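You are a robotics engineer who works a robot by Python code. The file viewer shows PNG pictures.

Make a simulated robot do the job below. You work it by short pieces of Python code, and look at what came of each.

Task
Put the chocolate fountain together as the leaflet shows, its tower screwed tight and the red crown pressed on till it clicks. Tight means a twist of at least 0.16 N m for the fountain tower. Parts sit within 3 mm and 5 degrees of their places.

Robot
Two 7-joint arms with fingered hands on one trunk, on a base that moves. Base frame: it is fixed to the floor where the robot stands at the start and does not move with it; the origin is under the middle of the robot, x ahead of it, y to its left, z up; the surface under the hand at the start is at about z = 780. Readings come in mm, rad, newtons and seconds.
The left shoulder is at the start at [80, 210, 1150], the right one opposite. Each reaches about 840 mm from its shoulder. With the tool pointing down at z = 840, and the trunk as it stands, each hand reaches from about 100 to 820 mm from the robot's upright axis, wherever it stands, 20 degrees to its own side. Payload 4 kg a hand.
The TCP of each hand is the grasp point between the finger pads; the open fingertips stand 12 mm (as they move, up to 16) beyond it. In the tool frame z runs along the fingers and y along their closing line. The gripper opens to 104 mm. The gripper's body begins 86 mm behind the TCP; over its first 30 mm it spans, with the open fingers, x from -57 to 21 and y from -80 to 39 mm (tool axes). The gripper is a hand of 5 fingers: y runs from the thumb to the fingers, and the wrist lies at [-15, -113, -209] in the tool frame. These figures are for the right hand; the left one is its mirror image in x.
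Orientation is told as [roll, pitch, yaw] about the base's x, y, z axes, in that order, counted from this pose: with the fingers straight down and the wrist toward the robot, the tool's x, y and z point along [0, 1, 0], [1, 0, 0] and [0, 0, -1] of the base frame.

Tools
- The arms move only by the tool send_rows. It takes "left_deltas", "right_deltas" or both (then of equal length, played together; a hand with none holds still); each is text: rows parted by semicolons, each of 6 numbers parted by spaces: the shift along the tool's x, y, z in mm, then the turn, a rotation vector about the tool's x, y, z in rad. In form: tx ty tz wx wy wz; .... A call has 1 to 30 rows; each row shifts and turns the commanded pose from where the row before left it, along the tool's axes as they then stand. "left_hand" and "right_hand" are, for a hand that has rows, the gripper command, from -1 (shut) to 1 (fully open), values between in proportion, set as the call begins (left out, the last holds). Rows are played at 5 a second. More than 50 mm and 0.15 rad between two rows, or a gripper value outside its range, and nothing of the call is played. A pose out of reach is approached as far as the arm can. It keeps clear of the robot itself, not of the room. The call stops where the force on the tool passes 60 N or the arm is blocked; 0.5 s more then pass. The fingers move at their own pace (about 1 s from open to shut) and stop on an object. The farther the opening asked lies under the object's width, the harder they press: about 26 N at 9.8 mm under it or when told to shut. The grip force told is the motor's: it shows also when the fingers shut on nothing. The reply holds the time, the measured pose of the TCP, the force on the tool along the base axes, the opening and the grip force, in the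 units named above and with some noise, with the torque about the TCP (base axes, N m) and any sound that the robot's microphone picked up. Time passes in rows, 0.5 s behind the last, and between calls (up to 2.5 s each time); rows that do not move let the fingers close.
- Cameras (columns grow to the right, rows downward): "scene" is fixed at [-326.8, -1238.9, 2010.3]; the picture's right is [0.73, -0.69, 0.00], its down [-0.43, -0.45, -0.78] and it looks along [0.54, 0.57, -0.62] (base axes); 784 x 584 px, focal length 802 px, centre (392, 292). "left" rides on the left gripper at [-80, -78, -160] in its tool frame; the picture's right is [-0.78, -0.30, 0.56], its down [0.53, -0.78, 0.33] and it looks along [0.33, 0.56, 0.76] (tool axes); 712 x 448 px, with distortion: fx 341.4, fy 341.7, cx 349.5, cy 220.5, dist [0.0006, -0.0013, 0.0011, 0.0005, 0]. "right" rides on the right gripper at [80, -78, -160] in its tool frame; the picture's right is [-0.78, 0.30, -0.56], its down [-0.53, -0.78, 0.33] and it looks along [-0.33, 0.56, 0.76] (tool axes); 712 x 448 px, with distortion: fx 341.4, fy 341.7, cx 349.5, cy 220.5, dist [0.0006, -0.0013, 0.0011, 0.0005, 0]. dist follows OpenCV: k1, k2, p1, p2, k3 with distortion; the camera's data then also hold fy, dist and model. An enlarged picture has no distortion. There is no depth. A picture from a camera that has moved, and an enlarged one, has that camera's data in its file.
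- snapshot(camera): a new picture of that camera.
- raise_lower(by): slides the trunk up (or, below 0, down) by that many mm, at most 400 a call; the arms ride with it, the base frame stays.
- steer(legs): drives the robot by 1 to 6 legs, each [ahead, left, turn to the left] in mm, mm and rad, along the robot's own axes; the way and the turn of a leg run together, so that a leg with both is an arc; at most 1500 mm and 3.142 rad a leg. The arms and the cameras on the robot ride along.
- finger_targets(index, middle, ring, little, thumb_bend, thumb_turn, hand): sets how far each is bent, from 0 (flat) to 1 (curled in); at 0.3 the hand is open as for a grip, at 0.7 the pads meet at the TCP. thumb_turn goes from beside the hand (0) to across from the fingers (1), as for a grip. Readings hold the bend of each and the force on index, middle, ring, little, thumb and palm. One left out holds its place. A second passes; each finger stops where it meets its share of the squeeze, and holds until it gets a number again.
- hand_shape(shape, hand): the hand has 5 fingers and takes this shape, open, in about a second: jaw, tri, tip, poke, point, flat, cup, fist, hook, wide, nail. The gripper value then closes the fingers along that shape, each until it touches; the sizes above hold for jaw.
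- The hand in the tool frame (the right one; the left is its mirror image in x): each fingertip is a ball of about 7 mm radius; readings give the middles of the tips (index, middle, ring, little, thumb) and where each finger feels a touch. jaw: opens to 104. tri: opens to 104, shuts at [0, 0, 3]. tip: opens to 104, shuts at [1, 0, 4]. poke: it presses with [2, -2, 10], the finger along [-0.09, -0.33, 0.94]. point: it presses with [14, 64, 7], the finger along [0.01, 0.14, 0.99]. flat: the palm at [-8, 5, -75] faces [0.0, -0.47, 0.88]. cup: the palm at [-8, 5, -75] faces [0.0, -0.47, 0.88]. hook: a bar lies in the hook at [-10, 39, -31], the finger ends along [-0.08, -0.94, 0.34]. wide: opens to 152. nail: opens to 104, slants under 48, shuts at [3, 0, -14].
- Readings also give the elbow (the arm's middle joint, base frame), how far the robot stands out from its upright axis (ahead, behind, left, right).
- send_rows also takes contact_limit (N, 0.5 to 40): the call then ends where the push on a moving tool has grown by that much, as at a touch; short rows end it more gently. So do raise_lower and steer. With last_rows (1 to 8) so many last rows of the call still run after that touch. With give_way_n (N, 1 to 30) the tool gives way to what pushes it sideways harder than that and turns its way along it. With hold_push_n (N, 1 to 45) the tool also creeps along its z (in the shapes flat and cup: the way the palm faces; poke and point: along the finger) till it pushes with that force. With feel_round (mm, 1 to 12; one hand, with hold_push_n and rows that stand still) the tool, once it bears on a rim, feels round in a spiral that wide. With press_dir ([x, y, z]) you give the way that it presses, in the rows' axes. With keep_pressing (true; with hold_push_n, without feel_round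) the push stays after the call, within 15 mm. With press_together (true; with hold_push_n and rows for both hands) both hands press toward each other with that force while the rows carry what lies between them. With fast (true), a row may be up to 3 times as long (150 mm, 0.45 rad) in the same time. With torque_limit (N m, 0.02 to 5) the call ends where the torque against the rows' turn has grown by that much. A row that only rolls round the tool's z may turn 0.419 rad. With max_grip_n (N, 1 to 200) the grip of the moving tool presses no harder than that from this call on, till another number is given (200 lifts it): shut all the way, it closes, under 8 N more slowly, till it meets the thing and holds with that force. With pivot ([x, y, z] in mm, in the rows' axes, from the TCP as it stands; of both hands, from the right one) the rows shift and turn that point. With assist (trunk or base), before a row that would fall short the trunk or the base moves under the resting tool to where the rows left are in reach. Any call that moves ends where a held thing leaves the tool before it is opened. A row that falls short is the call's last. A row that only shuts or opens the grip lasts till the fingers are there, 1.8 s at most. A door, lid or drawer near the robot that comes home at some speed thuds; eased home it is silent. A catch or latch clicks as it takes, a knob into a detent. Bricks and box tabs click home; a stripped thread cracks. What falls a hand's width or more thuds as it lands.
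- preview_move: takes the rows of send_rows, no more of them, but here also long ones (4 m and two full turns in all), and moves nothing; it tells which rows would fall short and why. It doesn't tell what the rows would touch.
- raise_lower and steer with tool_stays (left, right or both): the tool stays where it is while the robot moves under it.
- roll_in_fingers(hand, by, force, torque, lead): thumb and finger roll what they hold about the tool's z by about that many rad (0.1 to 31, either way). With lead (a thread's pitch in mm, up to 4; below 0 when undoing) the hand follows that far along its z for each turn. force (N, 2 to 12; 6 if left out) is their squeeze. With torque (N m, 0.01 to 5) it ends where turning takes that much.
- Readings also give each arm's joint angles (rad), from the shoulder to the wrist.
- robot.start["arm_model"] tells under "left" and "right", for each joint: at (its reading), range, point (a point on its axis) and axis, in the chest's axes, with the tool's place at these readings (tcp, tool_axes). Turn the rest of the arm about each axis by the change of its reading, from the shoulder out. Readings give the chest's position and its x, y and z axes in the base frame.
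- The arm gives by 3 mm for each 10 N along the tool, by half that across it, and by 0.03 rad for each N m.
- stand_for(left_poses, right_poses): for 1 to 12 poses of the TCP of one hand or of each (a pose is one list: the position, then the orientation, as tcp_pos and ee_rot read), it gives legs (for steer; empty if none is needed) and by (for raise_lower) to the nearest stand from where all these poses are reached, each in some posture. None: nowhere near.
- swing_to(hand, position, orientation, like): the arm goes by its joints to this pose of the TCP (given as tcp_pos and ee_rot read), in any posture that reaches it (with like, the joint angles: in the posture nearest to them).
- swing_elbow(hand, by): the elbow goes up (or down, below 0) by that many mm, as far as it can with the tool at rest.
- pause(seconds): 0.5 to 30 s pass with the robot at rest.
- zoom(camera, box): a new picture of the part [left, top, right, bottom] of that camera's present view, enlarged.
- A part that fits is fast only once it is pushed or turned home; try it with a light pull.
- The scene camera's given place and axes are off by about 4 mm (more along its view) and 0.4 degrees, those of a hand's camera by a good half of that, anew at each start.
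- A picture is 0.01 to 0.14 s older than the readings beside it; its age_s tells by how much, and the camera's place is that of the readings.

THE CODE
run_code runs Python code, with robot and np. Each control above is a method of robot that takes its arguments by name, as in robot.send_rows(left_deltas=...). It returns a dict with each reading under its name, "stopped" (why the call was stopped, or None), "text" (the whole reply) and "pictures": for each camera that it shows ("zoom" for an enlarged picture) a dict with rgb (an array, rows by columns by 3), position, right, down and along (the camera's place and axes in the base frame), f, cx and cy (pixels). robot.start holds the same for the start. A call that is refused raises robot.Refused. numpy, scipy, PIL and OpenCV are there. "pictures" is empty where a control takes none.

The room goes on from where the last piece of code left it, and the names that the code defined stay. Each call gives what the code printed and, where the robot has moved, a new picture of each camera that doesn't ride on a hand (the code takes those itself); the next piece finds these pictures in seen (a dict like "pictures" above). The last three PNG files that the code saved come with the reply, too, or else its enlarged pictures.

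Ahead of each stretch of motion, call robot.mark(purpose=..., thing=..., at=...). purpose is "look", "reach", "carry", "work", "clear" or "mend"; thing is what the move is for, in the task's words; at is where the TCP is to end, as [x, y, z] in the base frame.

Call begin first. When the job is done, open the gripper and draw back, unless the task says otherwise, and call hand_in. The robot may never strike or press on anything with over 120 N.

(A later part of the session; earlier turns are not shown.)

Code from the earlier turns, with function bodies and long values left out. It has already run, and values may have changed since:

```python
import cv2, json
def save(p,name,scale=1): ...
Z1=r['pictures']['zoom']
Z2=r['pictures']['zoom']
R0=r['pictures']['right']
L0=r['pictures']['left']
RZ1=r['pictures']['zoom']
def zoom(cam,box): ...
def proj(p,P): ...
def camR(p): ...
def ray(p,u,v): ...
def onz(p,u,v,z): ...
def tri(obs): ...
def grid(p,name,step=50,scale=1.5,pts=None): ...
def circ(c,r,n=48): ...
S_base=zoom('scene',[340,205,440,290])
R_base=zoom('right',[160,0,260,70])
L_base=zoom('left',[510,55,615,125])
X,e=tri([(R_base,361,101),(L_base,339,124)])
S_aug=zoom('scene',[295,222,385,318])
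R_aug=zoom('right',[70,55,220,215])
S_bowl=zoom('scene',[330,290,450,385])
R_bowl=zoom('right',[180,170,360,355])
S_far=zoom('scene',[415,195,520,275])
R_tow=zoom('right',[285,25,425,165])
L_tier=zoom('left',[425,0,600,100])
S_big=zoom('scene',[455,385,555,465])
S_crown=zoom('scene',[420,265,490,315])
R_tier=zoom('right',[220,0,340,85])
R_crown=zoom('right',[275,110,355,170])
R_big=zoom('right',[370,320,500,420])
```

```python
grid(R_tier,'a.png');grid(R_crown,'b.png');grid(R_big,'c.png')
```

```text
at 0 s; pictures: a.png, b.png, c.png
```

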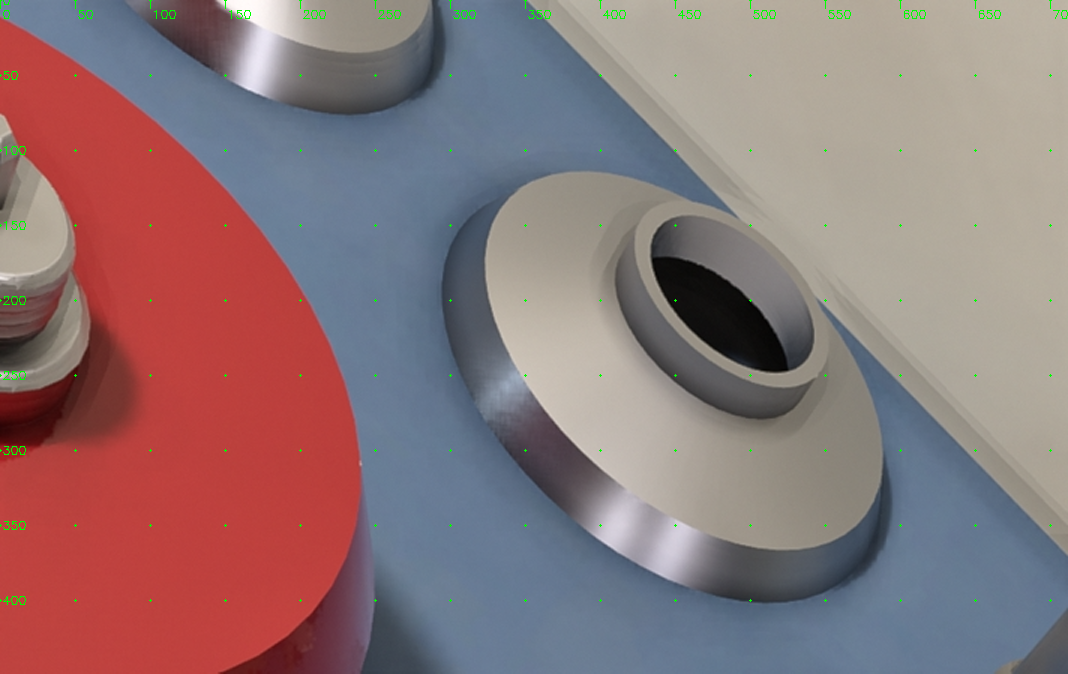

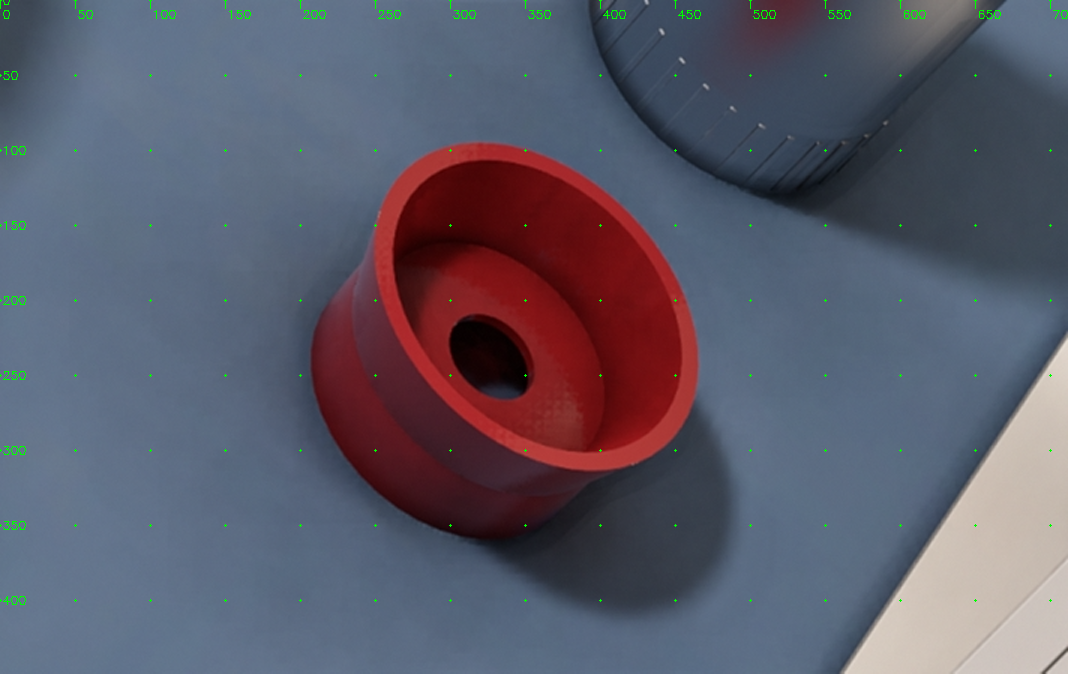

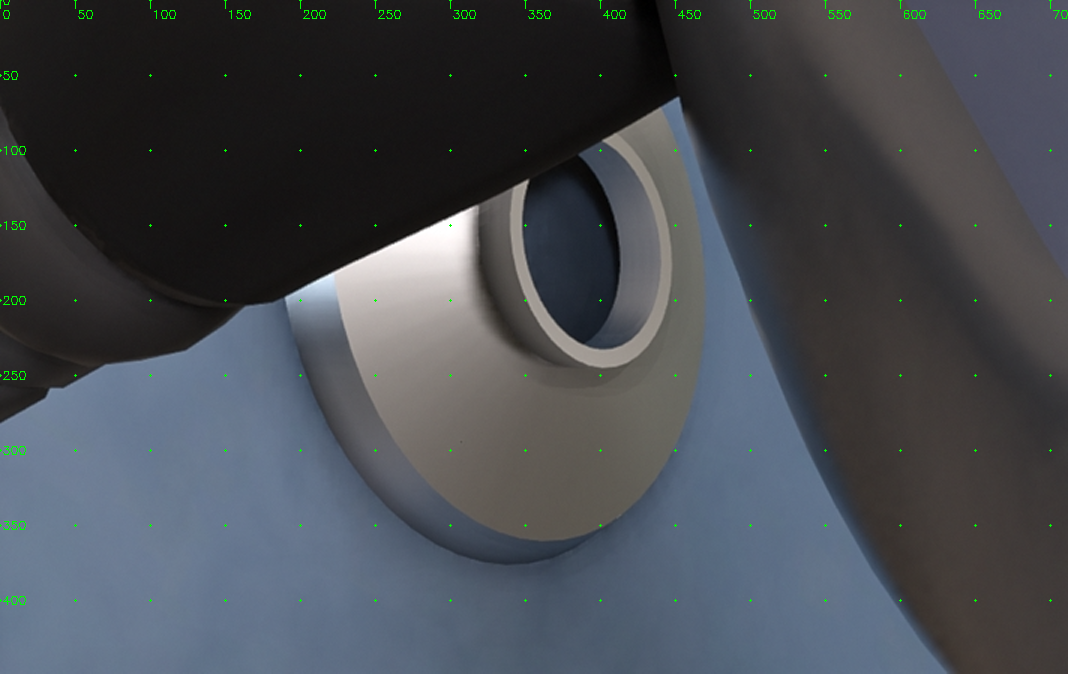

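```python
from scipy.optimize import least_squares
from scipy.spatial.transform import Rotation as Rot
S0=robot.start['pictures']['scene']
for n in ['S0','S_base','S_aug','S_bowl','S_far','S_big','S_crown','Z1','Z2']: globals()[n]['cam']='scene'
for n in ['R0','R_base','R_aug','R_bowl','R_tow','R_tier','R_crown','R_big','RZ1','RZ2']: globals()[n]['cam']='right'
for n in ['L0','L_base','L_tier','L_crown']: globals()[n]['cam']='left'
CAL={'scene':np.zeros(6),'left':np.zeros(6),'right':np.zeros(6)}
def cor(p,cal=None):
    c=(cal or CAL)[p['cam']]; R=camR(p)   # rows: camera axes
    q=dict(p); q['position']=np.array(p['position'])+R.T@c[:3]
    R2=Rot.from_rotvec(c[3:]).as_matrix().T@R
    q['right'],q['down'],q['along']=R2; return q
def D(p,u,v): return (p,(u+.5)/1.5-.5,(v+.5)/1.5-.5)
PT={'pin':[(S_base,364,133),(R_base,361,101),(L_base,339,124)],
'small':[D(S_far,305.5,165.5),D(L_tier,203,321)],
'mid':[D(S_far,636,432),D(R_tier,732,294)],
'tower':[D(S_far,829,223),D(R_tow,733,94)],
'crown':[D(S_crown,527,364),D(R_crown,537,306)],
'bowl':[D(S_bowl,596,484),D(R_bowl,537,342)],
'big':[D(S_big,583,341),D(R_big,592,250)],
'auger':[D(S_aug,514,87),D(R_aug,564,66)],
'leafBL':[D(S_bowl,1123,289),D(R_bowl,729,104)],
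'leafTL':[D(S_far,1019,125),D(R0,699,84)],
'leafTR':[(Z1,630,263),D(R0,936,364)],
'tabFL':[(Z2,443,14),D(L0,582,129)],
'tabNL':[(S0,228,266.5),D(L0,779,636)],
}
names=list(PT); X0=np.array([tri(PT[n])[0] for n in names])
cams=['scene','left','right']; sig={'scene':(4,0.007),'left':(2.2,0.004),'right':(2.2,0.004)}
def res(x):
    cal={c:x[6*i:6*i+6] for i,c in enumerate(cams)}; X=x[18:].reshape(-1,3); r=[]
    for c in cams: r+=list(cal[c][:3]/sig[c][0])+list(cal[c][3:]/sig[c][1])
    for n,P in zip(names,X):
        for p,u,v in PT[n]:
            r+=list((proj(cor(p,cal),P)[0]-[u,v])/(1.5 if p['f']>900 else 1.0))
    return np.array(r)
s=least_squares(res,np.r_[np.zeros(18),X0.ravel()],x_scale='jac',loss='soft_l1')
for i,c in enumerate(cams): CAL[c]=s.x[6*i:6*i+6]; print(c,np.round(CAL[c][:3],1),np.round(np.degrees(CAL[c][3:]),2))
PX=dict(zip(names,s.x[18:].reshape(-1,3)))
for n in names: print(n,np.round(PX[n],1),[np.round(proj(cor(p),PX[n])[0]-[u,v],1) for p,u,v in PT[n]])
```

```text
scene [-1.2  0.8  0.6] [-0.48 -0.32 -0.08]
left [-0.9 -0.2  1. ] [ 0.02 -0.15 -0.02]
right [ 0.9  1.  -0.4] [-0.07 -0.   -0.03]
pin [775.9 -30.8 893.8] [array([-0.7,  1. ]), array([ 0.5, -0.4]), array([-0.1,  0. ])]
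small [1015.9    7.   810.1] [array([ 0.1, -0.2]), array([0.1, 0.2])]
mid [ 990.8 -126.7  810. ] [array([ 0. , -0.1]), array([-0.1,  0.1])]
tower [ 905.1 -248.   967.1] [array([-0. ,  0.1]), array([ 0. , -0.1])]
crown [ 800.4 -235.   807.2] [array([ 0.2, -0.4]), array([-0.3,  0.4])]
bowl [ 570.9 -268.4  789.4] [array([ 0.3, -0.2]), array([-0.2,  0.2])]
big [ 572.4 -598.   811. ] [array([-0.5,  0.5]), array([ 0.7, -0.7])]
auger [578.3 -68.5 986.2] [array([ 0.2, -0.3]), array([-0.2,  0.2])]
leafBL [ 721.9 -300.9  782.6] [array([ 0.3, -0.4]), array([-0.3,  0.3])]
leafTL [ 870.7 -321.9 1042.1] [array([-0. ,  0.3]), array([ 0.2, -0.6])]
leafTR [ 815.5 -737.2 1039.5] [array([ 0.2, -0.7]), array([-0.3,  0.6])]
tabFL [1102.7  147.1  773.3] [array([-0.2,  0.5]), array([-0.3, -0.4])]
tabNL [469.6 228.4 780.1] [array([-0.3, -0. ]), array([ 0. , -0.1])]
at 0 s; pictures: none, as the robot has not moved
```

```python
def dd(pts): return [((u+.5)/1.5-.5,(v+.5)/1.5-.5) for u,v in pts]
# object, circle name, z0, r0, [(pic, pts)]
CI=[
('small','col_o',810,23,[(S_far,dd([(212,165),(303,115),(399,168),(306,217)])),(L_tier,dd([(126,355),(240,253),(283,292),(165,389)]))]),
('small','col_i',810,19,[(S_far,dd([(229,164),(303,124),(382,167),(306,207)])),(L_tier,dd([(140,346),(237,264),(268,296),(170,377)]))]),
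('small','col_b',800,23,[(S_far,dd([(306,254),(250,243),(360,244)])),(L_tier,dd([(185,413),(293,318)]))]),
('small','sh',790,40,[(S_far,dd([(141,238),(305,331),(471,243)])),(L_tier,dd([(97,425),(178,488),(365,320)]))]),
('small','bot',780,45,[(S_far,dd([(116,275),(305,385),(490,285)])),(L_tier,dd([(93,455),(180,530),(396,345)]))]),
('mid','col_o',810,27,[(S_far,dd([(522,427),(630,370),(640,494)])),(R_tier,dd([(635,243),(685,202),(829,340),(782,387)])),(L_tier,dd([(583,50),(645,97)]))]),
('mid','col_i',810,23,[(S_far,dd([(541,428),(632,379),(640,485)])),(R_tier,dd([(651,248),(692,215),(814,335),(776,373)])),(L_tier,dd([(599,42),(650,84)]))]),
('mid','col_b',800,27,[(S_far,dd([(640,533)])),(R_tier,dd([(616,275),(765,418)])),(L_tier,dd([(648,128)]))]),
('mid','sh',790,55,[(S_far,dd([(400,495),(635,642)])),(R_tier,dd([(485,262),(583,171),(884,455),(785,550)])),(L_tier,dd([(488,162),(605,249),(938,20)]))]),
('mid','bot',780,60,[(S_far,dd([(374,538),(640,697)])),(R_tier,dd([(442,292),(767,602)])),(L_tier,dd([(475,200),(610,299),(968,25)]))]),
('big','col_o',810,30,[(S_big,dd([(423,330),(570,222),(744,352),(595,461)])),(R_big,dd([(511,220),(603,367),(671,265)]))]),
('big','col_i',810,26,[(S_big,dd([(446,332),(572,238),(722,350),(594,443)])),(R_big,dd([(523,222),(603,349),(660,262)]))]),
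('big','col_b',800,30,[(S_big,dd([(595,500),(420,368)]))]),
('big','sh',790,70,[(S_big,dd([(201,395),(540,149),(948,460),(612,712)])),(R_big,dd([(548,541),(704,300),(340,310)]))]),
('big','bot',780,75,[(S_big,dd([(164,440),(615,782),(973,510)])),(R_big,dd([(510,564),(292,320)]))]),
('bowl','rim_o',820,110,[(S_bowl,dd([(137,385),(595,86),(1055,385),(597,699)])),(R_bowl,dd([(250,318),(522,43),(825,365),(560,639)]))]),
('bowl','rim_i',820,107,[(S_bowl,dd([(150,385),(595,94),(1043,385),(597,690)])),(R_bowl,dd([(261,318),(522,51),(817,365),(560,628)]))]),
('bowl','wall_i',805,107,[(S_bowl,dd([(595,165),(300,241),(900,249)])),(R_bowl,dd([(520,78),(786,372)]))]),
('bowl','wall_o',805,110,[(S_bowl,dd([(597,768)]))]),
('bowl','floor',783,75,[(S_bowl,dd([(279,520),(595,298),(911,520)])),(R_bowl,dd([(325,343),(503,160),(704,368),(527,550)]))]),
('bowl','hub_o',790,29,[(S_bowl,dd([(473,484),(596,400),(719,484),(596,569)])),(R_bowl,dd([(463,337),(533,266),(611,347),(541,419)]))]),
('bowl','hub_i',790,24,[(S_bowl,dd([(495,484),(596,415),(697,484),(596,553)])),(R_bowl,dd([(477,338),(534,281),(597,346),(541,404)]))]),
('crown','top_o',810,28,[(S_crown,dd([(332,360),(522,242),(724,370),(533,487)])),(R_crown,dd([(375,250),(483,142),(699,362),(595,471)]))]),
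('crown','top_i',810,25,[(S_crown,dd([(352,358),(522,255),(703,368),(532,473)])),(R_crown,dd([(394,255),(490,160),(682,358),(590,453)]))]),
('crown','floor',797,20,[(S_crown,dd([(520,362)])),(R_crown,dd([(460,242),(604,390)]))]),
('crown','hole',797,7,[(S_crown,dd([(470,447),(520,416),(574,451)])),(R_crown,dd([(449,340),(475,314),(534,372),(508,400)]))]),
('crown','bot',780,24,[(S_crown,dd([(351,520),(530,631)])),(R_crown,dd([(311,360),(495,539)]))]),
('tower','top_i',967,14,[(S_far,dd([(761,220),(828,186),(897,225),(831,260)])),(R_tow,dd([(699,70),(712,56),(768,118),(755,133)]))]),
('base','top',860,75,[(S_base,dd([(550,164),(861,345),(550,527)])),(RZ1,[(180,60),(592,210),(477,302)]),(L_tier,dd([(995,303),(470,600)]))]),
('base','boss_t',880,16,[(R_base,dd([(396,190),(462,139),(645,285),(575,334)])),(L_base,dd([(372,310),(565,160),(663,240),(470,371)]))]),
('base','fl_t',868,22,[(R_base,dd([(320,260),(570,456),(655,395)])),(L_base,dd([(330,390),(470,484),(730,300)]))]),
('base','fl_b',860,24,[(R_base,dd([(297,310),(560,522)])),(L_base,dd([(485,548)]))]),
('auger','stand_t',790,45,[(R_aug,dd([(315,510),(637,530),(440,394)])),(S_bowl,dd([(242,95),(85,183)]))]),
]
OBJ={'small':PX['small'][:2],'mid':PX['mid'][:2],'big':PX['big'][:2],'bowl':PX['bowl'][:2],'crown':PX['crown'][:2],'tower':PX['tower'][:2],'base':PX['pin'][:2],'auger':PX['auger'][:2]}
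def rays(p,uv):
    uv=np.array(uv,float); x=(uv[:,0]-p['cx'])/p['f']; y=(uv[:,1]-p['cy'])/p.get('fy',p['f'])
    if 'dist' in p:
        q=cv2.undistortPoints(np.c_[x,y][:,None,:].copy(),np.eye(3),np.array(p['dist'],float))[:,0]; x,y=q[:,0],q[:,1]
    return np.c_[x,y,np.ones(len(x))]@camR(p)
def cres(p,uv,c,z,r):
    uv=np.array(uv,float); o=np.array(p['position'])
    def g(uv):
        d=rays(p,uv); P=o+d*((z-o[2])/d[:,2])[:,None]; return np.hypot(P[:,0]-c[0],P[:,1]-c[1])-r
    f=g(uv); gx=g(uv+[1,0])-f; gy=g(uv+[0,1])-f
    return f/np.hypot(gx,gy)
on=list(OBJ)
def unpack(x):
    cal={c:x[6*i:6*i+6] for i,c in enumerate(cams)}; k=18
    X=x[k:k+3*len(names)].reshape(-1,3);k+=3*len(names)
    O=dict(zip(on,x[k:k+2*len(on)].reshape(-1,2)));k+=2*len(on)
    C=x[k:k+2*len(CI)].reshape(-1,2); return cal,X,O,C,x[-1]
usept=['pin','auger','leafBL','leafTL','leafTR','tabFL','tabNL']
def res2(x):
    cal,X,O,C,zt=unpack(x); r=[]; cc={}
    def cp(p):
        if id(p) not in cc: cc[id(p)]=cor(p,cal)
        return cc[id(p)]
    for c in cams: r+=list(cal[c][:3]/sig[c][0])+list(cal[c][3:]/sig[c][1])
    for n,P in zip(names,X):
        for p,u,v in PT[n]:
            r+=list((proj(cp(p),P)[0]-[u,v])/(1.5 if n in usept else 30))
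        if n.startswith('tab'): r.append((P[2]-zt)/1.0)
    r+=list((X[0,:2]-O['base'])/0.3)
    r+=list((X[names.index('auger'),:2]-O['auger'])/1)
    r.append((zt-780)/3)
    cd={}
    for (o,n,z0,r0,obs),(z,rr) in zip(CI,C):
        cd[o,n]=(z,rr)
        for p,uv in obs: r+=list(cres(cp(p),uv,O[o],z,rr)/1.0)
        r+=[(z-z0)/30,(rr-r0)/30]
        if n=='bot': r.append((z-zt)/0.5)
    for o in ['small','mid','big']: r+=[(cd[o,'col_o'][0]-cd[o,'col_i'][0])/.1,(cd[o,'col_o'][1]-cd[o,'col_b'][1])/.1]
    r+=[(cd['bowl','rim_o'][1]-cd['bowl','wall_o'][1])/.1,(cd['base','top'][0]-cd['base','fl_b'][0])/.1]
    return np.array(r)
x0=np.r_[np.concatenate([CAL[c] for c in cams]),np.array([PX[n] for n in names]).ravel(),np.array([OBJ[o] for o in on]).ravel(),np.array([[c[2],c[3]] for c in CI]).ravel(),780]
import time;t=time.time()
s=least_squares(res2,x0,x_scale='jac',loss='soft_l1',max_nfev=25);print(time.time()-t,s.cost)
cal,X,O,C,zt=unpack(s.x); CAL.update(cal); PX=dict(zip(names,X)); OBJ=O
for c in cams: print(c,np.round(CAL[c][:3],1),np.round(np.degrees(CAL[c][3:]),2))
print('zt',zt); print({n:np.round(PX[n],1) for n in usept}); print({o:np.round(O[o],1) for o in O})
for (o,n,z0,r0,obs),(z,rr) in zip(CI,C): print(o,n,'h %.1f r %.1f'%(z-zt,rr),[np.round(cres(cor(p),uv,O[o],z,rr),1).tolist() for p,uv in obs])
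```

```text
88.37546229362488 36.43957592200054
scene [-0.   2.   1.4] [-0.43 -0.31 -0.34]
left [-0.7 -0.5  1.2] [ 0.17 -0.05 -0.02]
right [ 0.9  0.8 -1.9] [-0.09  0.17 -0.11]
zt 779.1586586451625
{'pin': array([775.9, -31.8, 895. ]), 'auger': array([580. , -67.7, 984.5]), 'leafBL': array([ 722.7, -302.1,  783.8]), 'leafTL': array([ 870.7, -322.3, 1043.8]), 'leafTR': array([ 815.2, -737.9, 1042.6]), 'tabFL': array([1098.2,  142.9,  779. ]), 'tabNL': array([470.5, 227.3, 779.1])}
{'small': array([1014.6,    5.1]), 'mid': array([ 989.1, -127.9]), 'big': array([ 574.6, -599.4]), 'bowl': array([ 571.8, -270. ]), 'crown': array([ 800.9, -236.3]), 'tower': array([ 905. , -248.6]), 'base': array([776.2, -31.7]), 'auger': array([580.1, -68. ])}
small col_o h 33.6 r 23.0 [[0.6, -0.2, -0.4, -0.3], [0.1, 0.0, -0.1, 0.7]]
small col_i h 33.6 r 18.9 [[0.4, -0.2, -0.5, -0.7], [-0.3, 0.8, -0.3, 0.9]]
small col_b h 22.9 r 23.0 [[0.2, 0.4, -0.6], [0.1, -0.4]]
small sh h 11.7 r 40.3 [[-0.3, -0.0, 4.0], [-0.8, -0.0, -0.2]]
small bot h -0.1 r 46.1 [[-0.1, 0.3, 2.7], [-1.1, -0.3, -0.3]]
mid col_o h 33.9 r 25.9 [[1.0, -0.1, -0.8], [0.1, -0.6, 0.2, -0.0], [-0.1, 0.3]]
mid col_i h 33.9 r 21.9 [[-0.4, 0.2, -0.2], [-0.1, 0.3, -0.3, 0.2], [0.1, 0.2]]
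mid col_b h 23.2 r 25.9 [[0.5], [-0.1, -0.2], [-0.3]]
mid sh h 12.0 r 54.1 [[0.1, 0.2], [-0.1, -0.3, 0.2, -0.1], [0.1, -0.4, 0.2]]
mid bot h 0.2 r 59.8 [[-0.2, -0.1], [0.3, -0.1], [0.3, -0.2, -0.0]]
big col_o h 33.6 r 28.9 [[0.5, -0.0, -0.0, 0.2], [-0.3, 0.2, -0.5]]
big col_i h 33.6 r 24.8 [[0.1, 0.2, 0.3, -0.4], [-0.4, 0.2, -0.6]]
big col_b h 23.1 r 28.9 [[0.0, -0.4]]
big sh h 11.5 r 67.9 [[-0.2, 0.3, 0.2, -0.2], [0.3, -0.9, 0.1]]
big bot h -0.1 r 73.9 [[0.3, 0.6, -0.1], [-0.2, -0.8]]
bowl rim_o h 45.5 r 109.8 [[-0.0, -0.3, 0.2, -0.1], [-0.2, 0.2, 0.2, 0.0]]
bowl rim_i h 45.3 r 106.6 [[0.2, 0.1, 1.1, -0.0], [-0.4, -0.0, -0.6, -0.6]]
bowl wall_i h 23.5 r 105.1 [[-0.2, 1.1, -0.4], [-0.1, -0.1]]
bowl wall_o h 23.5 r 109.8 [[0.0]]
bowl floor h 3.5 r 76.9 [[0.3, 0.0, -0.8], [0.2, 0.5, -0.3, 0.2]]
bowl hub_o h 11.2 r 30.0 [[-0.5, 0.3, -0.3, 0.5], [-0.3, 0.2, 0.4, 0.2]]
bowl hub_i h 11.1 r 24.4 [[-0.0, 0.5, 0.2, 0.2], [-0.1, -0.8, -0.3, -0.1]]
crown top_o h 29.9 r 28.0 [[-0.5, -0.0, -0.1, 0.3], [-0.4, 0.4, 0.1, 0.4]]
crown top_i h 29.9 r 24.9 [[0.3, -0.1, 0.1, -0.0], [-0.8, -0.0, -0.1, 0.4]]
crown floor h 13.8 r 20.3 [[-0.0], [0.4, -0.4]]
crown hole h 14.2 r 7.4 [[0.2, -0.1, -0.3], [0.1, 0.4, -0.1, -0.1]]
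crown bot h 0.0 r 24.0 [[0.1, 0.0], [0.0, -0.1]]
tower top_i h 189.9 r 14.3 [[0.2, -0.2, 0.2, -0.3], [0.2, -0.3, 0.1, -0.2]]
base top h 74.8 r 75.9 [[-0.2, -0.0, -0.2], [-0.4, 1.5, -1.3], [-0.2, 2.1]]
base boss_t h 100.9 r 15.7 [[0.4, -0.8, 3.3, -1.7], [0.6, -1.9, 0.6, -0.8]]
base fl_t h 86.1 r 22.2 [[1.4, 0.4, -1.3], [0.3, -1.4, 0.1]]
base fl_b h 74.8 r 23.7 [[-1.9, 0.5], [0.9]]
auger stand_t h 9.4 r 39.6 [[0.4, -0.3, -0.8], [1.2, -0.7]]
at 0 s; pictures: none, as the robot has not moved
```

```python
def zr(p,c,uvs):
    p=cor(p); uv=dd(uvs)
    s=least_squares(lambda x:cres(p,uv,c,x[0],x[1]),[onaxis(p,c,*np.mean(uv,0))[0],15.]); return round(s.x[0]-zt,1),round(s.x[1],1),np.round(s.fun,1)
def onaxis(p,c,u,v):
    o,d=ray(p,u,v); t=np.dot(np.array(c[:2])-o[:2],d[:2])/np.dot(d[:2],d[:2]); P=o+t*d
    return P[2],np.cross(np.r_[d[:2]/np.linalg.norm(d[:2]),0],np.r_[P[:2]-c[:2],0])[2]
def sil(p,c,pts): return [(round(onaxis(cor(p),c,*q)[0]-zt,1),round(onaxis(cor(p),c,*q)[1],1)) for q in dd(pts)]
T=OBJ['tower'];A=OBJ['auger'];B=OBJ['base']
print('tower sil R',sil(R_tow,T,[(660,90),(735,180),(575,170),(660,265),(500,248),(590,352),(420,325),(510,435)]))
print('tower sil S',sil(S_far,T,[(736,290),(910,290),(710,440),(684,620),(657,770)]))
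print('steps',zr(R_tow,T,[(606,145),(630,200),(682,232),(703,215)]),zr(R_tow,T,[(519,235),(550,292),(605,323),(630,305)]),zr(R_tow,T,[(446,310),(480,375),(535,404),(563,385)]),zr(R_tow,T,[(366,408),(395,468),(445,491)]))
print('auger sil',sil(S_aug,A,[(490,150),(542,150),(498,690),(594,690),(468,243),(574,212),(503,280),(538,275)]))
print('auger',zr(S_aug,A,[(499,712),(547,728),(594,705)]),zr(S_aug,A,[(498,655),(547,677),(593,655)]),zr(S_aug,A,[(492,192),(517,202),(543,192)]))
print('boss sil',sil(S_base,B,[(474,290),(620,290),(527,235),(565,235),(450,325),(646,325)]))
print('base sil',sil(S_base,B,[(176,570),(918,570),(184,440),(911,440)]), zr(S_base,B,[(176,580),(550,790),(918,580)]))
a=zoom('scene',[365,215,405,250]);a['cam']='scene';grid(a,'a.png')
b=zoom('scene',[470,300,520,345]);save(b,'b.png',1.5)
b=zoom('scene',[505,335,590,410]);save(b,'c.png',1.5)
```

```text
tower sil R [(np.float64(172.6), np.float64(18.0)), (np.float64(171.4), np.float64(-18.8)), (np.float64(130.8), np.float64(21.9)), (np.float64(130.2), np.float64(-20.7)), (np.float64(87.5), np.float64(24.0)), (np.float64(85.0), np.float64(-24.6)), (np.float64(37.6), np.float64(28.0)), (np.float64(31.4), np.float64(-25.2))]
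tower sil S [(np.float64(171.0), np.float64(18.4)), (np.float64(174.7), np.float64(-18.4)), (np.float64(131.6), np.float64(21.2)), (np.float64(83.0), np.float64(23.6)), (np.float64(41.2), np.float64(26.8))]
steps (np.float64(150.4), np.float64(20.8), array([ 0.7, -0.3, -0.4, -0.2])) (np.float64(105.8), np.float64(24.4), array([ 1.7, -0.9, -0.5, -0.4])) (np.float64(61.2), np.float64(27.2), array([ 0.7, -0.9,  0.4, -0.4])) (np.float64(-0.8), np.float64(26.6), array([-0.2, -0. ,  0.2]))
auger sil [(np.float64(186.9), np.float64(7.1)), (np.float64(186.1), np.float64(-5.7)), (np.float64(15.3), np.float64(13.2)), (np.float64(13.5), np.float64(-11.7)), (np.float64(159.2), np.float64(13.9)), (np.float64(167.0), np.float64(-12.8)), (np.float64(147.2), np.float64(5.7)), (np.float64(148.2), np.float64(-3.0))]
auger (np.float64(13.1), np.float64(13.9), array([ 2. ,  0.4, -2.3])) (np.float64(29.3), np.float64(12.9), array([ 0.1,  0. , -0.1])) (np.float64(176.5), np.float64(7.6), array([ 0.6,  0.8, -1.4]))
boss sil [(np.float64(89.7), np.float64(17.4)), (np.float64(89.6), np.float64(-17.7)), (np.float64(105.6), np.float64(4.6)), (np.float64(105.5), np.float64(-4.5)), (np.float64(79.6), np.float64(23.3)), (np.float64(79.4), np.float64(-24.0))]
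base sil [(np.float64(9.8), np.float64(91.5)), (np.float64(8.9), np.float64(-91.3)), (np.float64(49.0), np.float64(88.3)), (np.float64(48.1), np.float64(-88.6))] (np.float64(8.7), np.float64(91.6), array([ 0.2,  0. , -0.2]))
at 0 s; pictures: a.png, b.png, c.png
```

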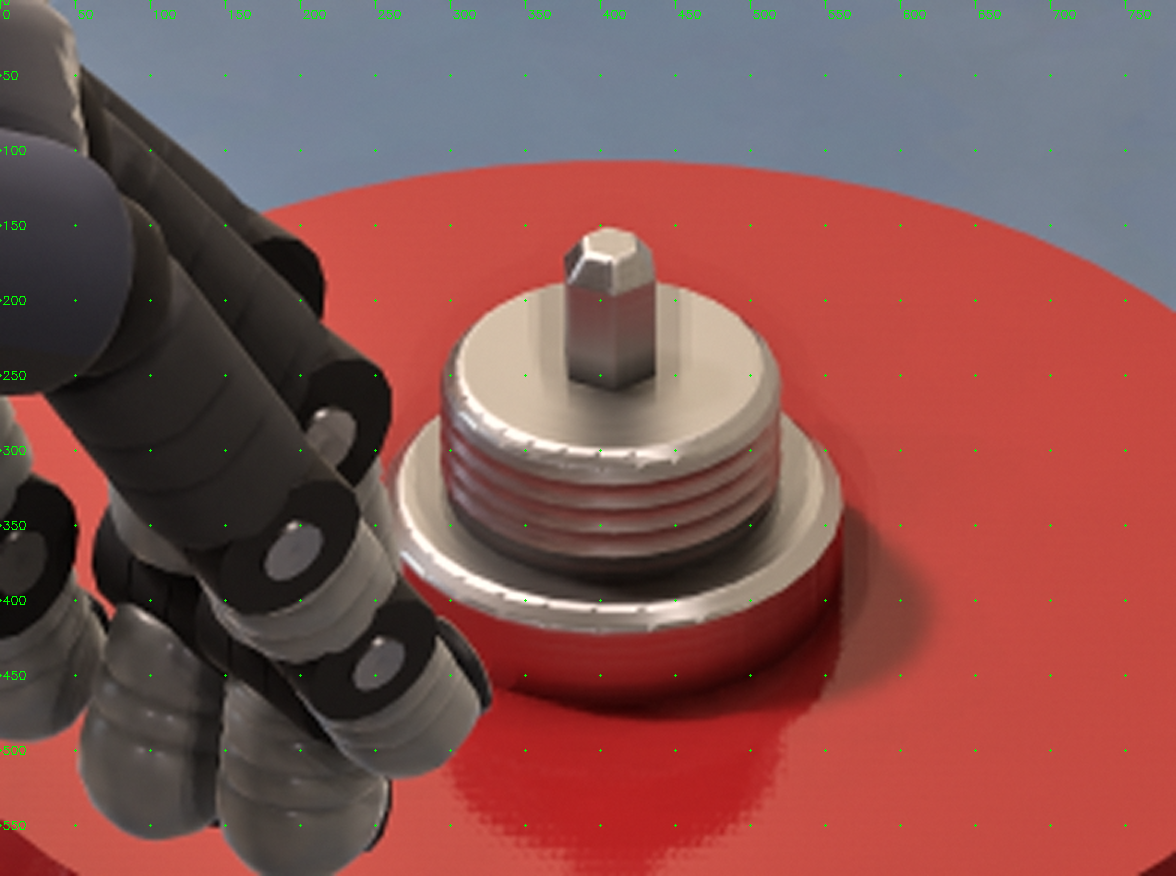

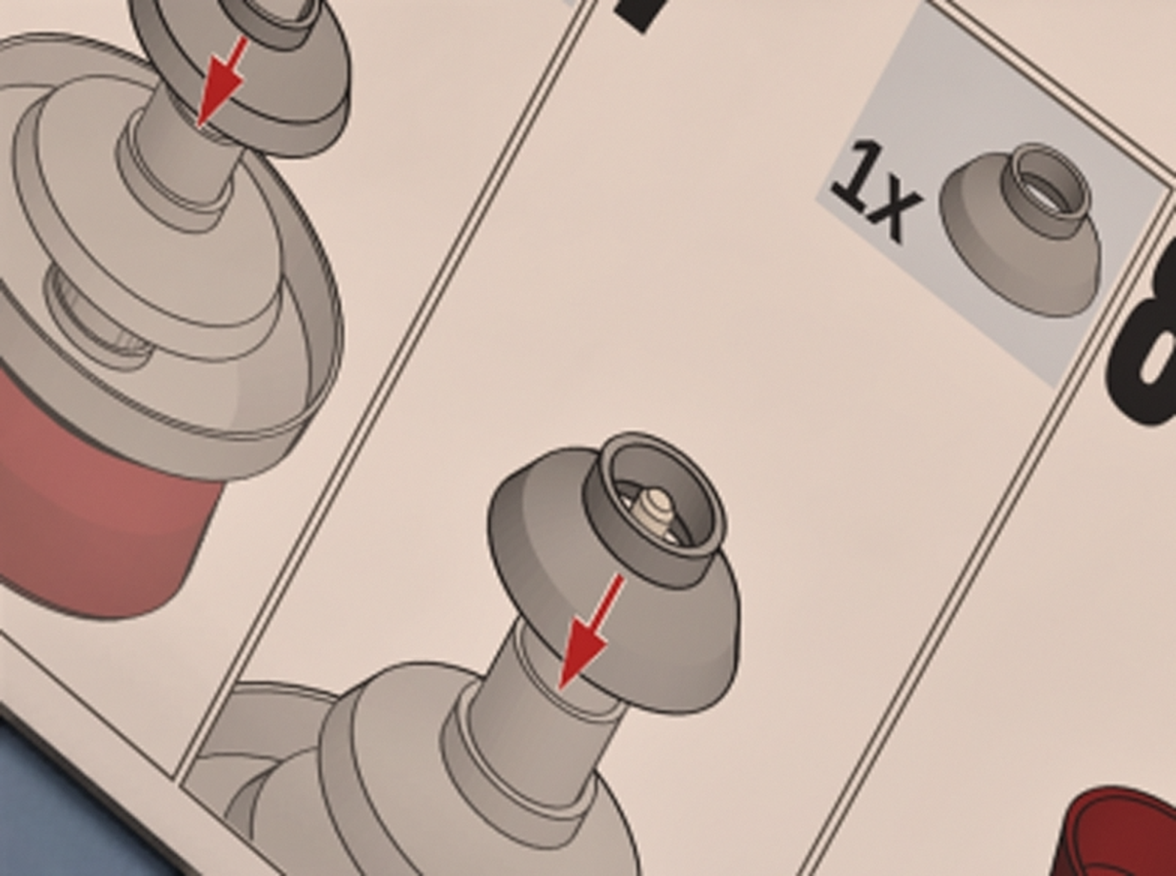

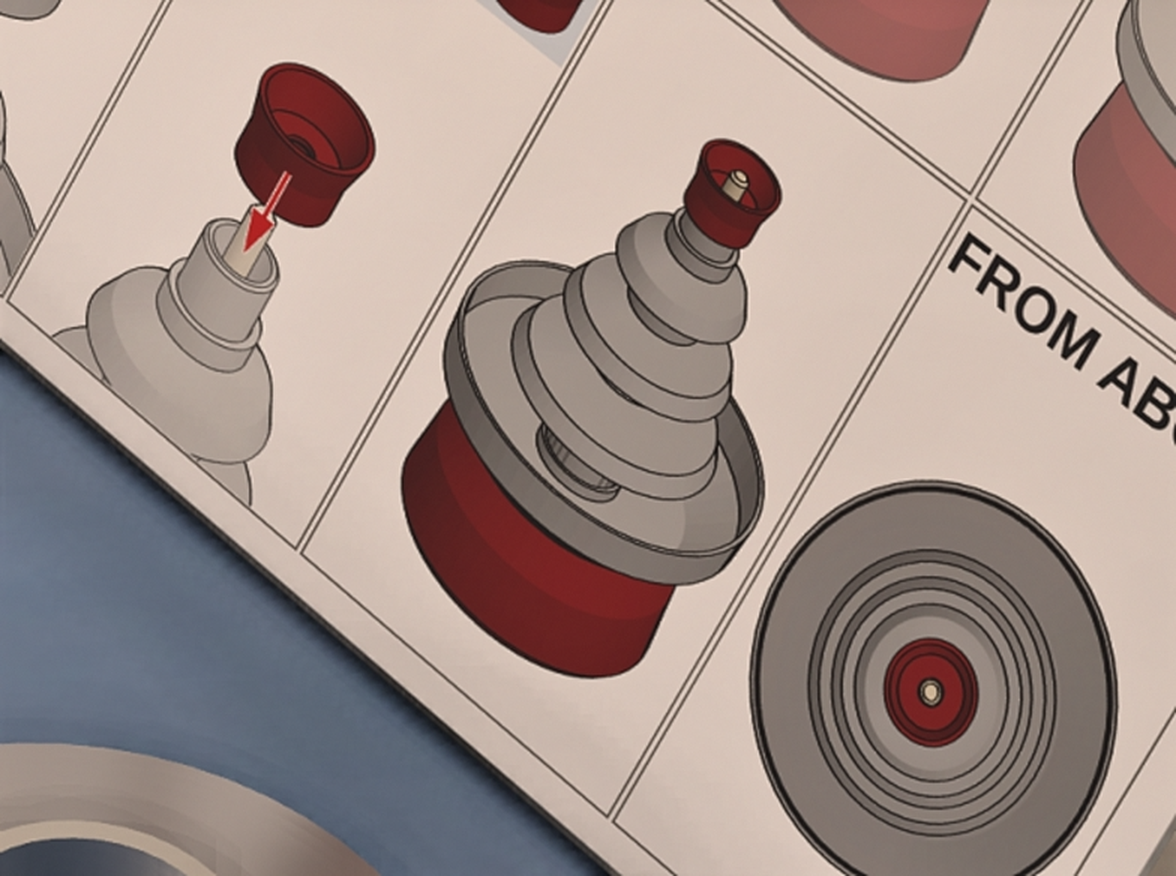

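```python
a=zoom('scene',[0,330,340,584]);a['cam']='scene';grid(a,'a.png'); Sfloor=a
b=zoom('scene',[160,25,290,160]);b['cam']='scene';grid(b,'b.png'); Slh=b
c=zoom('scene',[0,40,400,400]);c['cam']='scene';grid(c,'c.png'); Srob=c
q=cor(S0)
for n,u,v,z in [('legblue',279,469,0),('legblack',257,441,0),('tabNR',512,584,779),('tabFR',754,425,779),('tabNL',228,266,779),('blackNR',217,237,780),('blackFR',416,165,780),('leafBR',582,434,780),('leaffootR',645,396,780)]: print(n,np.round(onz(q,u,v,z)))
print(np.round(onz(cor(R0),550/1.5,207/1.5,780)))
```

```text
legblue [503. 169.   0.]
legblack [519. 309.   0.]
tabNR [ 323. -837.  779.]
tabFR [ 951. -940.  779.]
tabNL [472. 228. 779.]
blackNR [521. 353. 780.]
blackFR [1171.  265.  780.]
leafBR [ 676. -718.  780.]
leaffootR [ 858. -745.  780.]
[ 915. -334.  780.]
at 0 s; pictures: a.png, b.png, c.png
```

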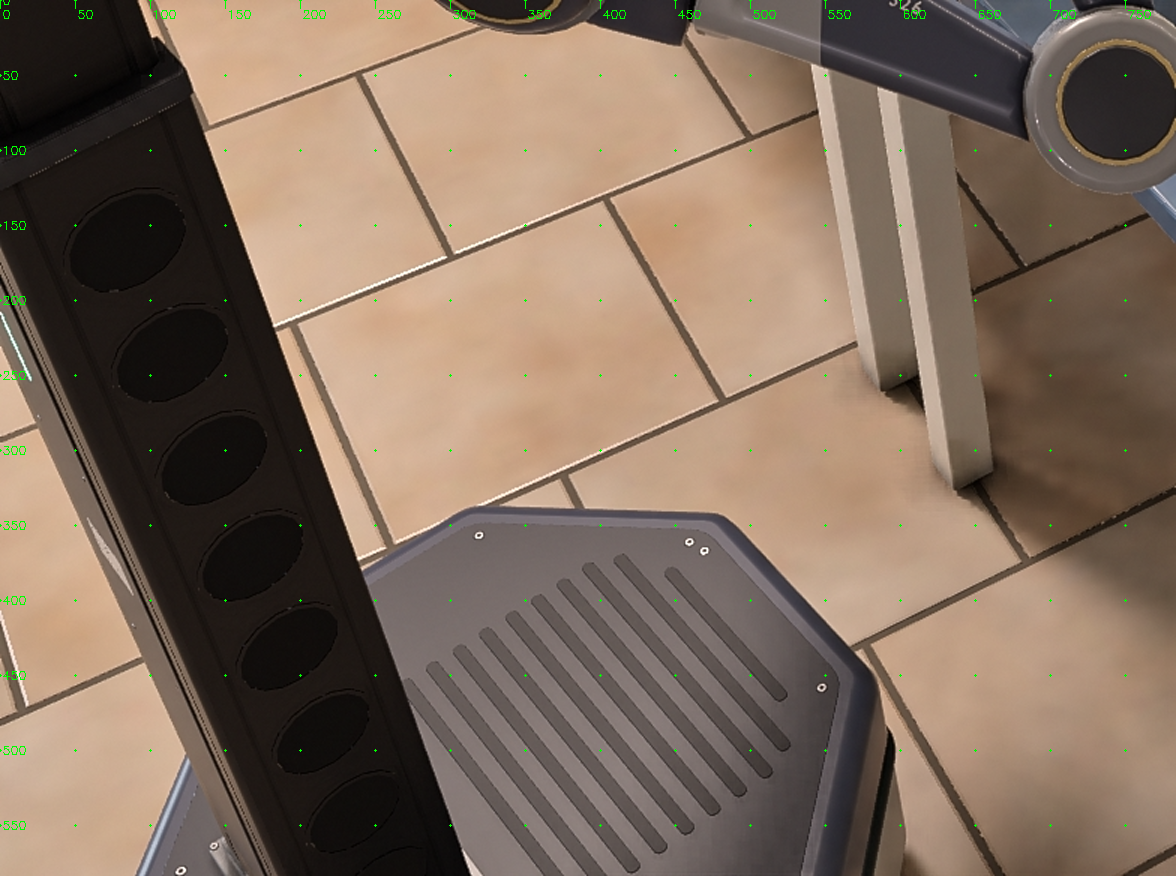

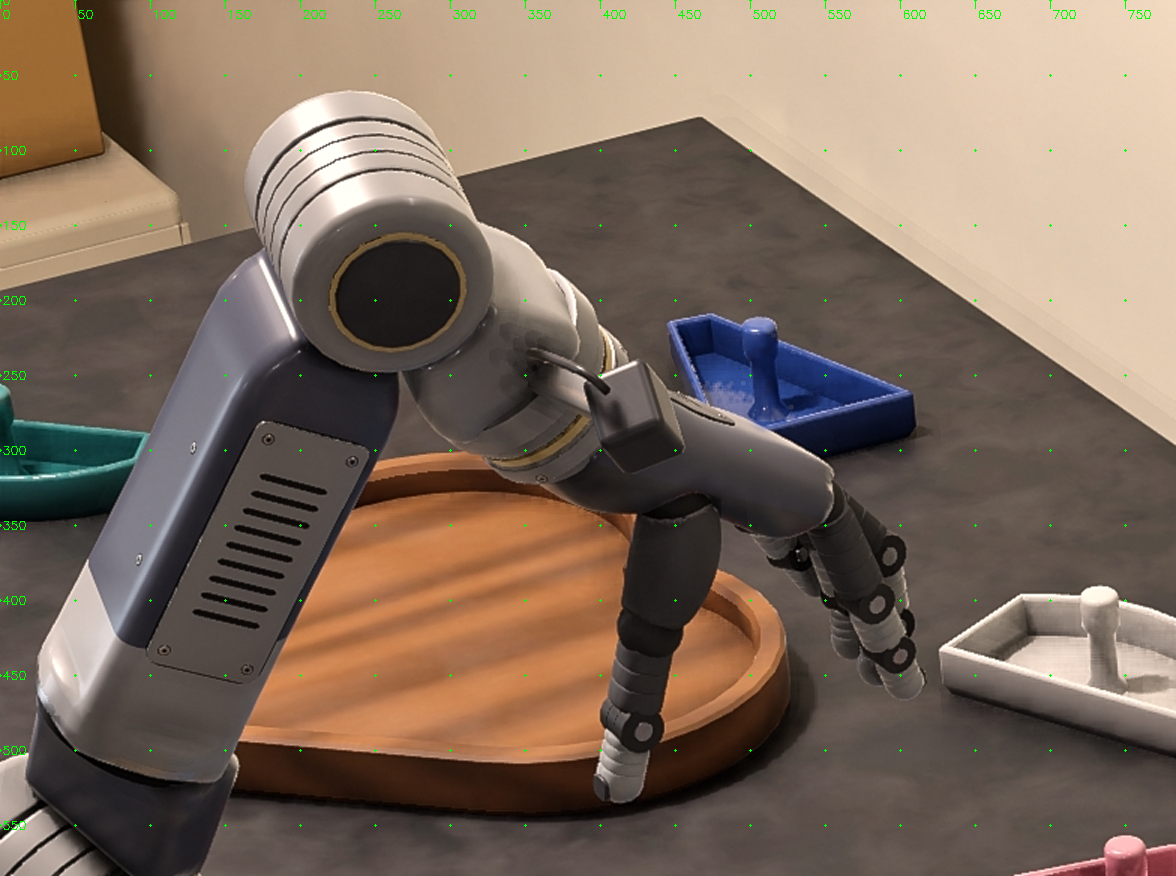

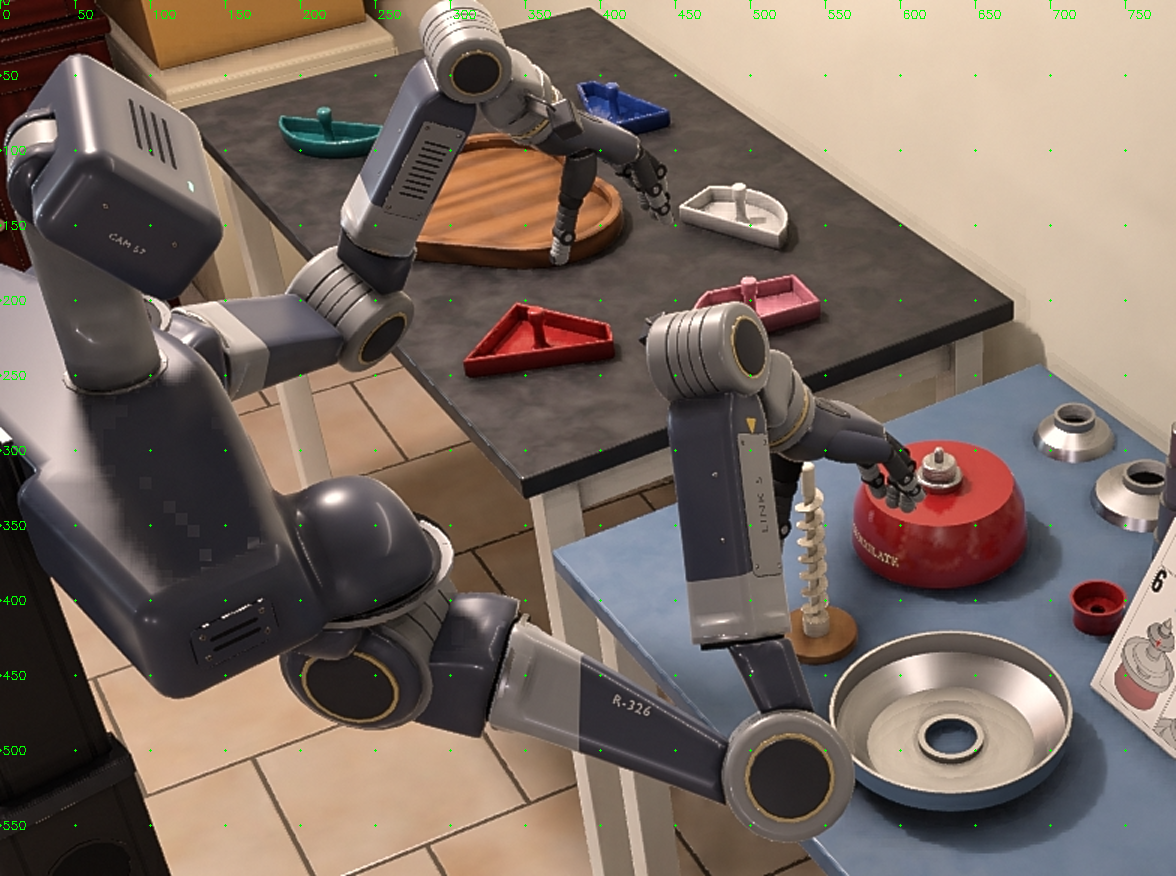

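```python
q=cor(Sfloor)
for z in (200,250): print([np.round(onz(q,u/1.5,v/1.5,z)[:2]).tolist() for u,v in [(475,507),(725,515),(878,682)]])
AM=robot.start['arm_model']
R_DOWN=np.array([[0,1,0],[1,0,0],[0,0,-1.]]).T   # columns: tool x,y,z
def rpy2R(e): return Rot.from_euler('xyz',e).as_matrix()@R_DOWN
def R2rpy(R): return Rot.from_matrix(R@R_DOWN.T).as_euler('xyz')
def rv(v): return cv2.Rodrigues(np.array(v,float))[0]
def Rz(d): return rv([0,0,np.radians(d)])
def yawR(d,tilt=0,hand='right',pitch=0):
    # yaw about vertical; tilt about closing line (index side up); pitch: fingers swing forward
    s=-1 if hand=='right' else 1
    return Rz(d)@R_DOWN@rv([0,-s*np.radians(tilt),0])@rv([-np.radians(pitch),0,0])
MD={}
for h in AM:
    m=AM[h]; ax=np.array(m['axis']);ax/=np.linalg.norm(ax,axis=1)[:,None]
    T=np.array(m['tool_axes']).T;U,S_,Vt=np.linalg.svd(T)
    MD[h]=dict(at=np.array(m['at']),ax=ax,pt=np.array(m['point']),tcp=np.array(m['tcp']),T=U@Vt,rg=np.array(m['range']))
def fk(h,q):
    m=MD[h];R=np.eye(3);t=np.zeros(3);P=[];A=[]
    for i in range(7):
        P.append(R@m['pt'][i]+t);A.append(R@m['ax'][i])
        Ri=rv(m['ax'][i]*(q[i]-m['at'][i])); t=t+R@(m['pt'][i]-Ri@m['pt'][i]); R=R@Ri
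    return R@m['tcp']+t,R@m['T'],np.array(P),np.array(A)
def ik(h,p,R,q0,it=60,bias=0.0):
    m=MD[h];q=np.array(q0,float);lo,hi=m['rg'][:,0],m['rg'][:,1]
    for k in range(it):
        x,T,P,A=fk(h,q); e=np.r_[(p-x)/300,Rot.from_matrix(R@T.T).as_rotvec()]
        if np.linalg.norm(e)<1e-4 and k>0: break
        J=np.vstack([np.cross(A,x-P).T/300,A.T]); w=np.ones(7)
        for _ in range(3):
            Jw=J*w; dq=w*(Jw.T@np.linalg.solve(Jw@Jw.T+1e-4*np.eye(6),e))
            bad=((q+dq>hi)&(dq>0)|(q+dq<lo)&(dq<0))&(w>0)&((q>=hi-1e-6)|(q<=lo+1e-6))
            if not bad.any(): break
            w[bad]=0
        n=np.abs(dq).max(); q=np.clip(q+dq*min(1,0.3/max(n,1e-9)),lo,hi)
    x,T,P,A=fk(h,q)
    return q,np.linalg.norm(p-x),np.linalg.norm(Rot.from_matrix(R@T.T).as_rotvec()),P
def chest(st): # stand: X,Y,heading deg,dz
    return np.array([st[0]+5.8,st[1],1150+st[3]]),Rz(st[2])
def ikw(h,p,R,st,q0):
    c,C=chest(st); q,e,er,P=ik(h,C.T@(np.array(p,float)-c),C.T@R,q0); return q,e,er,P@C.T+c
def path(h,poses,q0,n=8,show=True):
    # poses: (name,p,R,stand)
    q=np.array(q0);out=[]
    for a,b in zip(poses[:-1],poses[1:]):
        w=Rot.from_matrix(b[2]@a[2].T).as_rotvec();em=0
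        for s in np.linspace(0,1,n+1)[1:]:
            q,e,er,P=ikw(h,np.array(a[1])*(1-s)+np.array(b[1])*s,rv(w*s)@a[2],np.array(a[3])*(1-s)+np.array(b[3])*s,q); em=max(em,e,er*300)
        if show: print(h[0],b[0],'err %.0f/%.0f'%(em,e),np.round(q,2),'elb',np.round(P[3]),'wr',np.round(P[5]))
        out.append((q.copy(),P))
    return out
print(yawR(0,45,'right').round(2),yawR(0,45,'left').round(2),yawR(0,0,'right',30).round(2))
for h in MD:
    x,T,P,A=fk(h,MD[h]['at']); print(np.linalg.norm(P[3]-P[1]),np.linalg.norm(P[5]-P[3]),T.T@(P[5]-x),T.T@A[6])
```

```text
[[116.0, 274.0], [259.0, 130.0], [258.0, -83.0]]
[[103.0, 232.0], [243.0, 92.0], [242.0, -115.0]]
[[ 0.    1.    0.  ]
 [ 0.71  0.    0.71]
 [ 0.71  0.   -0.71]] [[ 0.    1.    0.  ]
 [ 0.71  0.   -0.71]
 [-0.71  0.   -0.71]] [[ 0.    0.87  0.5 ]
 [ 1.    0.    0.  ]
 [ 0.    0.5  -0.87]]
300.7534870953286 300.6050565110308 [  15.06960493 -113.49541683 -209.25020278] [ 9.19441628e-07 -6.01758477e-01 -7.98678118e-01]
300.63442916605544 300.63512768803315 [ -15.04558963 -113.44957281 -209.16987035] [-5.84793962e-05  6.01822647e-01  7.98629763e-01]
at 0 s; pictures: none, as the robot has not moved
```

```python
def pol(c,r,a,z): return np.array([c[0]+r*np.cos(np.radians(a)),c[1]+r*np.sin(np.radians(a)),z])
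BW=OBJ['bowl']
def P3(c,z): return np.array([c[0],c[1],z])
def plan(X,Y,H=0,a0=130,a1=120,dzb=100):
    st=lambda dz:(X,Y,H,dz)
    s0=(0,0,0,0)
    Lp=[('start',[568,198,1122],yawR(0),s0),
     ('over',pol(BW,108,a0,1050),yawR(a0-180),st(dzb)),
     ('bowl',pol(BW,108,a0,818),yawR(a0-180),st(dzb)),
     ('lift',pol(BW,108,a0,1040),yawR(a0-180),st(dzb)),
     ('ov',pol(B,108,a1,1040),yawR(a1-180),st(dzb)),
     ('place',pol(B,108,a1,893),yawR(a1-180),st(dzb)),
     ('up',pol(B,108,a1,1030),yawR(a1-180),st(dzb)),
     ('aug',P3(A,975),yawR(-45),st(dzb)),
     ('augup',P3(A,1110),yawR(-45),st(dzb)),
     ('augov',P3(B,1110),yawR(-45),st(dzb)),
     ('augin',P3(B,1065),yawR(-45),st(dzb)),
     ('park',[720,150,1150],yawR(-20),st(dzb)),
     ('smallov',P3(OBJ['small'],950),yawR(-35),st(-80)),
     ('small',P3(OBJ['small'],815),yawR(-35),st(-80)),
     ('smallup',P3(OBJ['small'],1130),yawR(-35),st(100)),
     ('smallov',P3(B,1130),yawR(-35),st(100)),
     ('smallin',P3(B,1027),yawR(-35),st(100))]
    Rp=[('start',[465,-241,1074],yawR(0),s0),
     ('over',pol(BW,108,a0-180,1050),yawR(a0-180),st(dzb)),
     ('bowl',pol(BW,108,a0-180,818),yawR(a0-180),st(dzb)),
     ('lift',pol(BW,108,a0-180,1040),yawR(a0-180),st(dzb)),
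     ('ov',pol(B,108,a1-180,1040),yawR(a1-180),st(dzb)),
     ('place',pol(B,108,a1-180,893),yawR(a1-180),st(dzb)),
     ('up',pol(B,108,a1-180,1030),yawR(a1-180),st(dzb)),
     ('tow',P3(T,960),yawR(10),st(dzb)),
     ('towup',P3(T,1270),yawR(10),st(300)),
     ('towov',P3(B,1270),yawR(30),st(300)),
     ('towin',P3(B,1050),yawR(30),st(dzb)),
     ('towup',P3(B,1120),yawR(30),st(dzb)),
     ('bigov',P3(OBJ['big'],1000),yawR(-30,42),st(dzb)),
     ('big',P3(OBJ['big'],812),yawR(-30,42),st(dzb)),
     ('bigup',[600,-400,1120],yawR(-30,42),st(dzb)),
     ('bigov',P3(B,1120),yawR(-20,42),st(dzb)),
     ('bigin',P3(B,935),yawR(-20,42),st(dzb)),
     ('midov',P3(OBJ['mid'],950),yawR(-25,35),st(0)),
     ('mid',P3(OBJ['mid'],812),yawR(-25,35),st(-50)),
     ('midup',P3(OBJ['mid'],1120),yawR(-25,35),st(100)),
     ('midov',P3(B,1120),yawR(-25,35),st(100)),
     ('midin',P3(B,980),yawR(-25,35),st(100)),
     ('crown',P3(OBJ['crown'],797),yawR(-10),st(0)),
     ('crownup',P3(OBJ['crown'],1120),yawR(-10),st(100)),
     ('crownin',P3(B,1060),yawR(10),st(100))]
    path('left',Lp,MD['left']['at']);path('right',Rp,MD['right']['at'])
plan(270,-130)
q=cor(Slh); 
for n,u,v in [('mcp',830,510),('palm1',790,535),('palm2',740,515),('web',718,505),('thumbfront',718,560),('thumb2',682,630),('thumbtip',622,790),('idxtip',905,680),('idxpip',877,605),('idxdip',897,655),('knuck',832,470)]:
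    o,d=ray(q,u/1.5,v/1.5); 
    print(n,[np.round(R_DOWN.T@(o+d*(197.9+x-o[1])/d[1]-np.array([567.9,197.9,1122.3]))).tolist() for x in (-15,-5)])
```

```text
Traceback (most recent call last):
  File "code14", line 51, in <module>
    plan(270,-130)
    ~~~~^^^^^^^^^^
  File "code14", line 15, in plan
    ('aug',P3(A,975),yawR(-45),st(dzb)),
           ~~^^^^^^^
  File "code14", line 4, in P3
    def P3(c,z): return np.array([c[0],c[1],z])
                        ~~~~~~~~^^^^^^^^^^^^^^^
ValueError: setting an array element with a sequence. The requested array has an inhomogeneous shape after 1 dimensions. The detected shape was (3,) + inhomogeneous part.
at 0 s; pictures: none, as the robot has not moved
```

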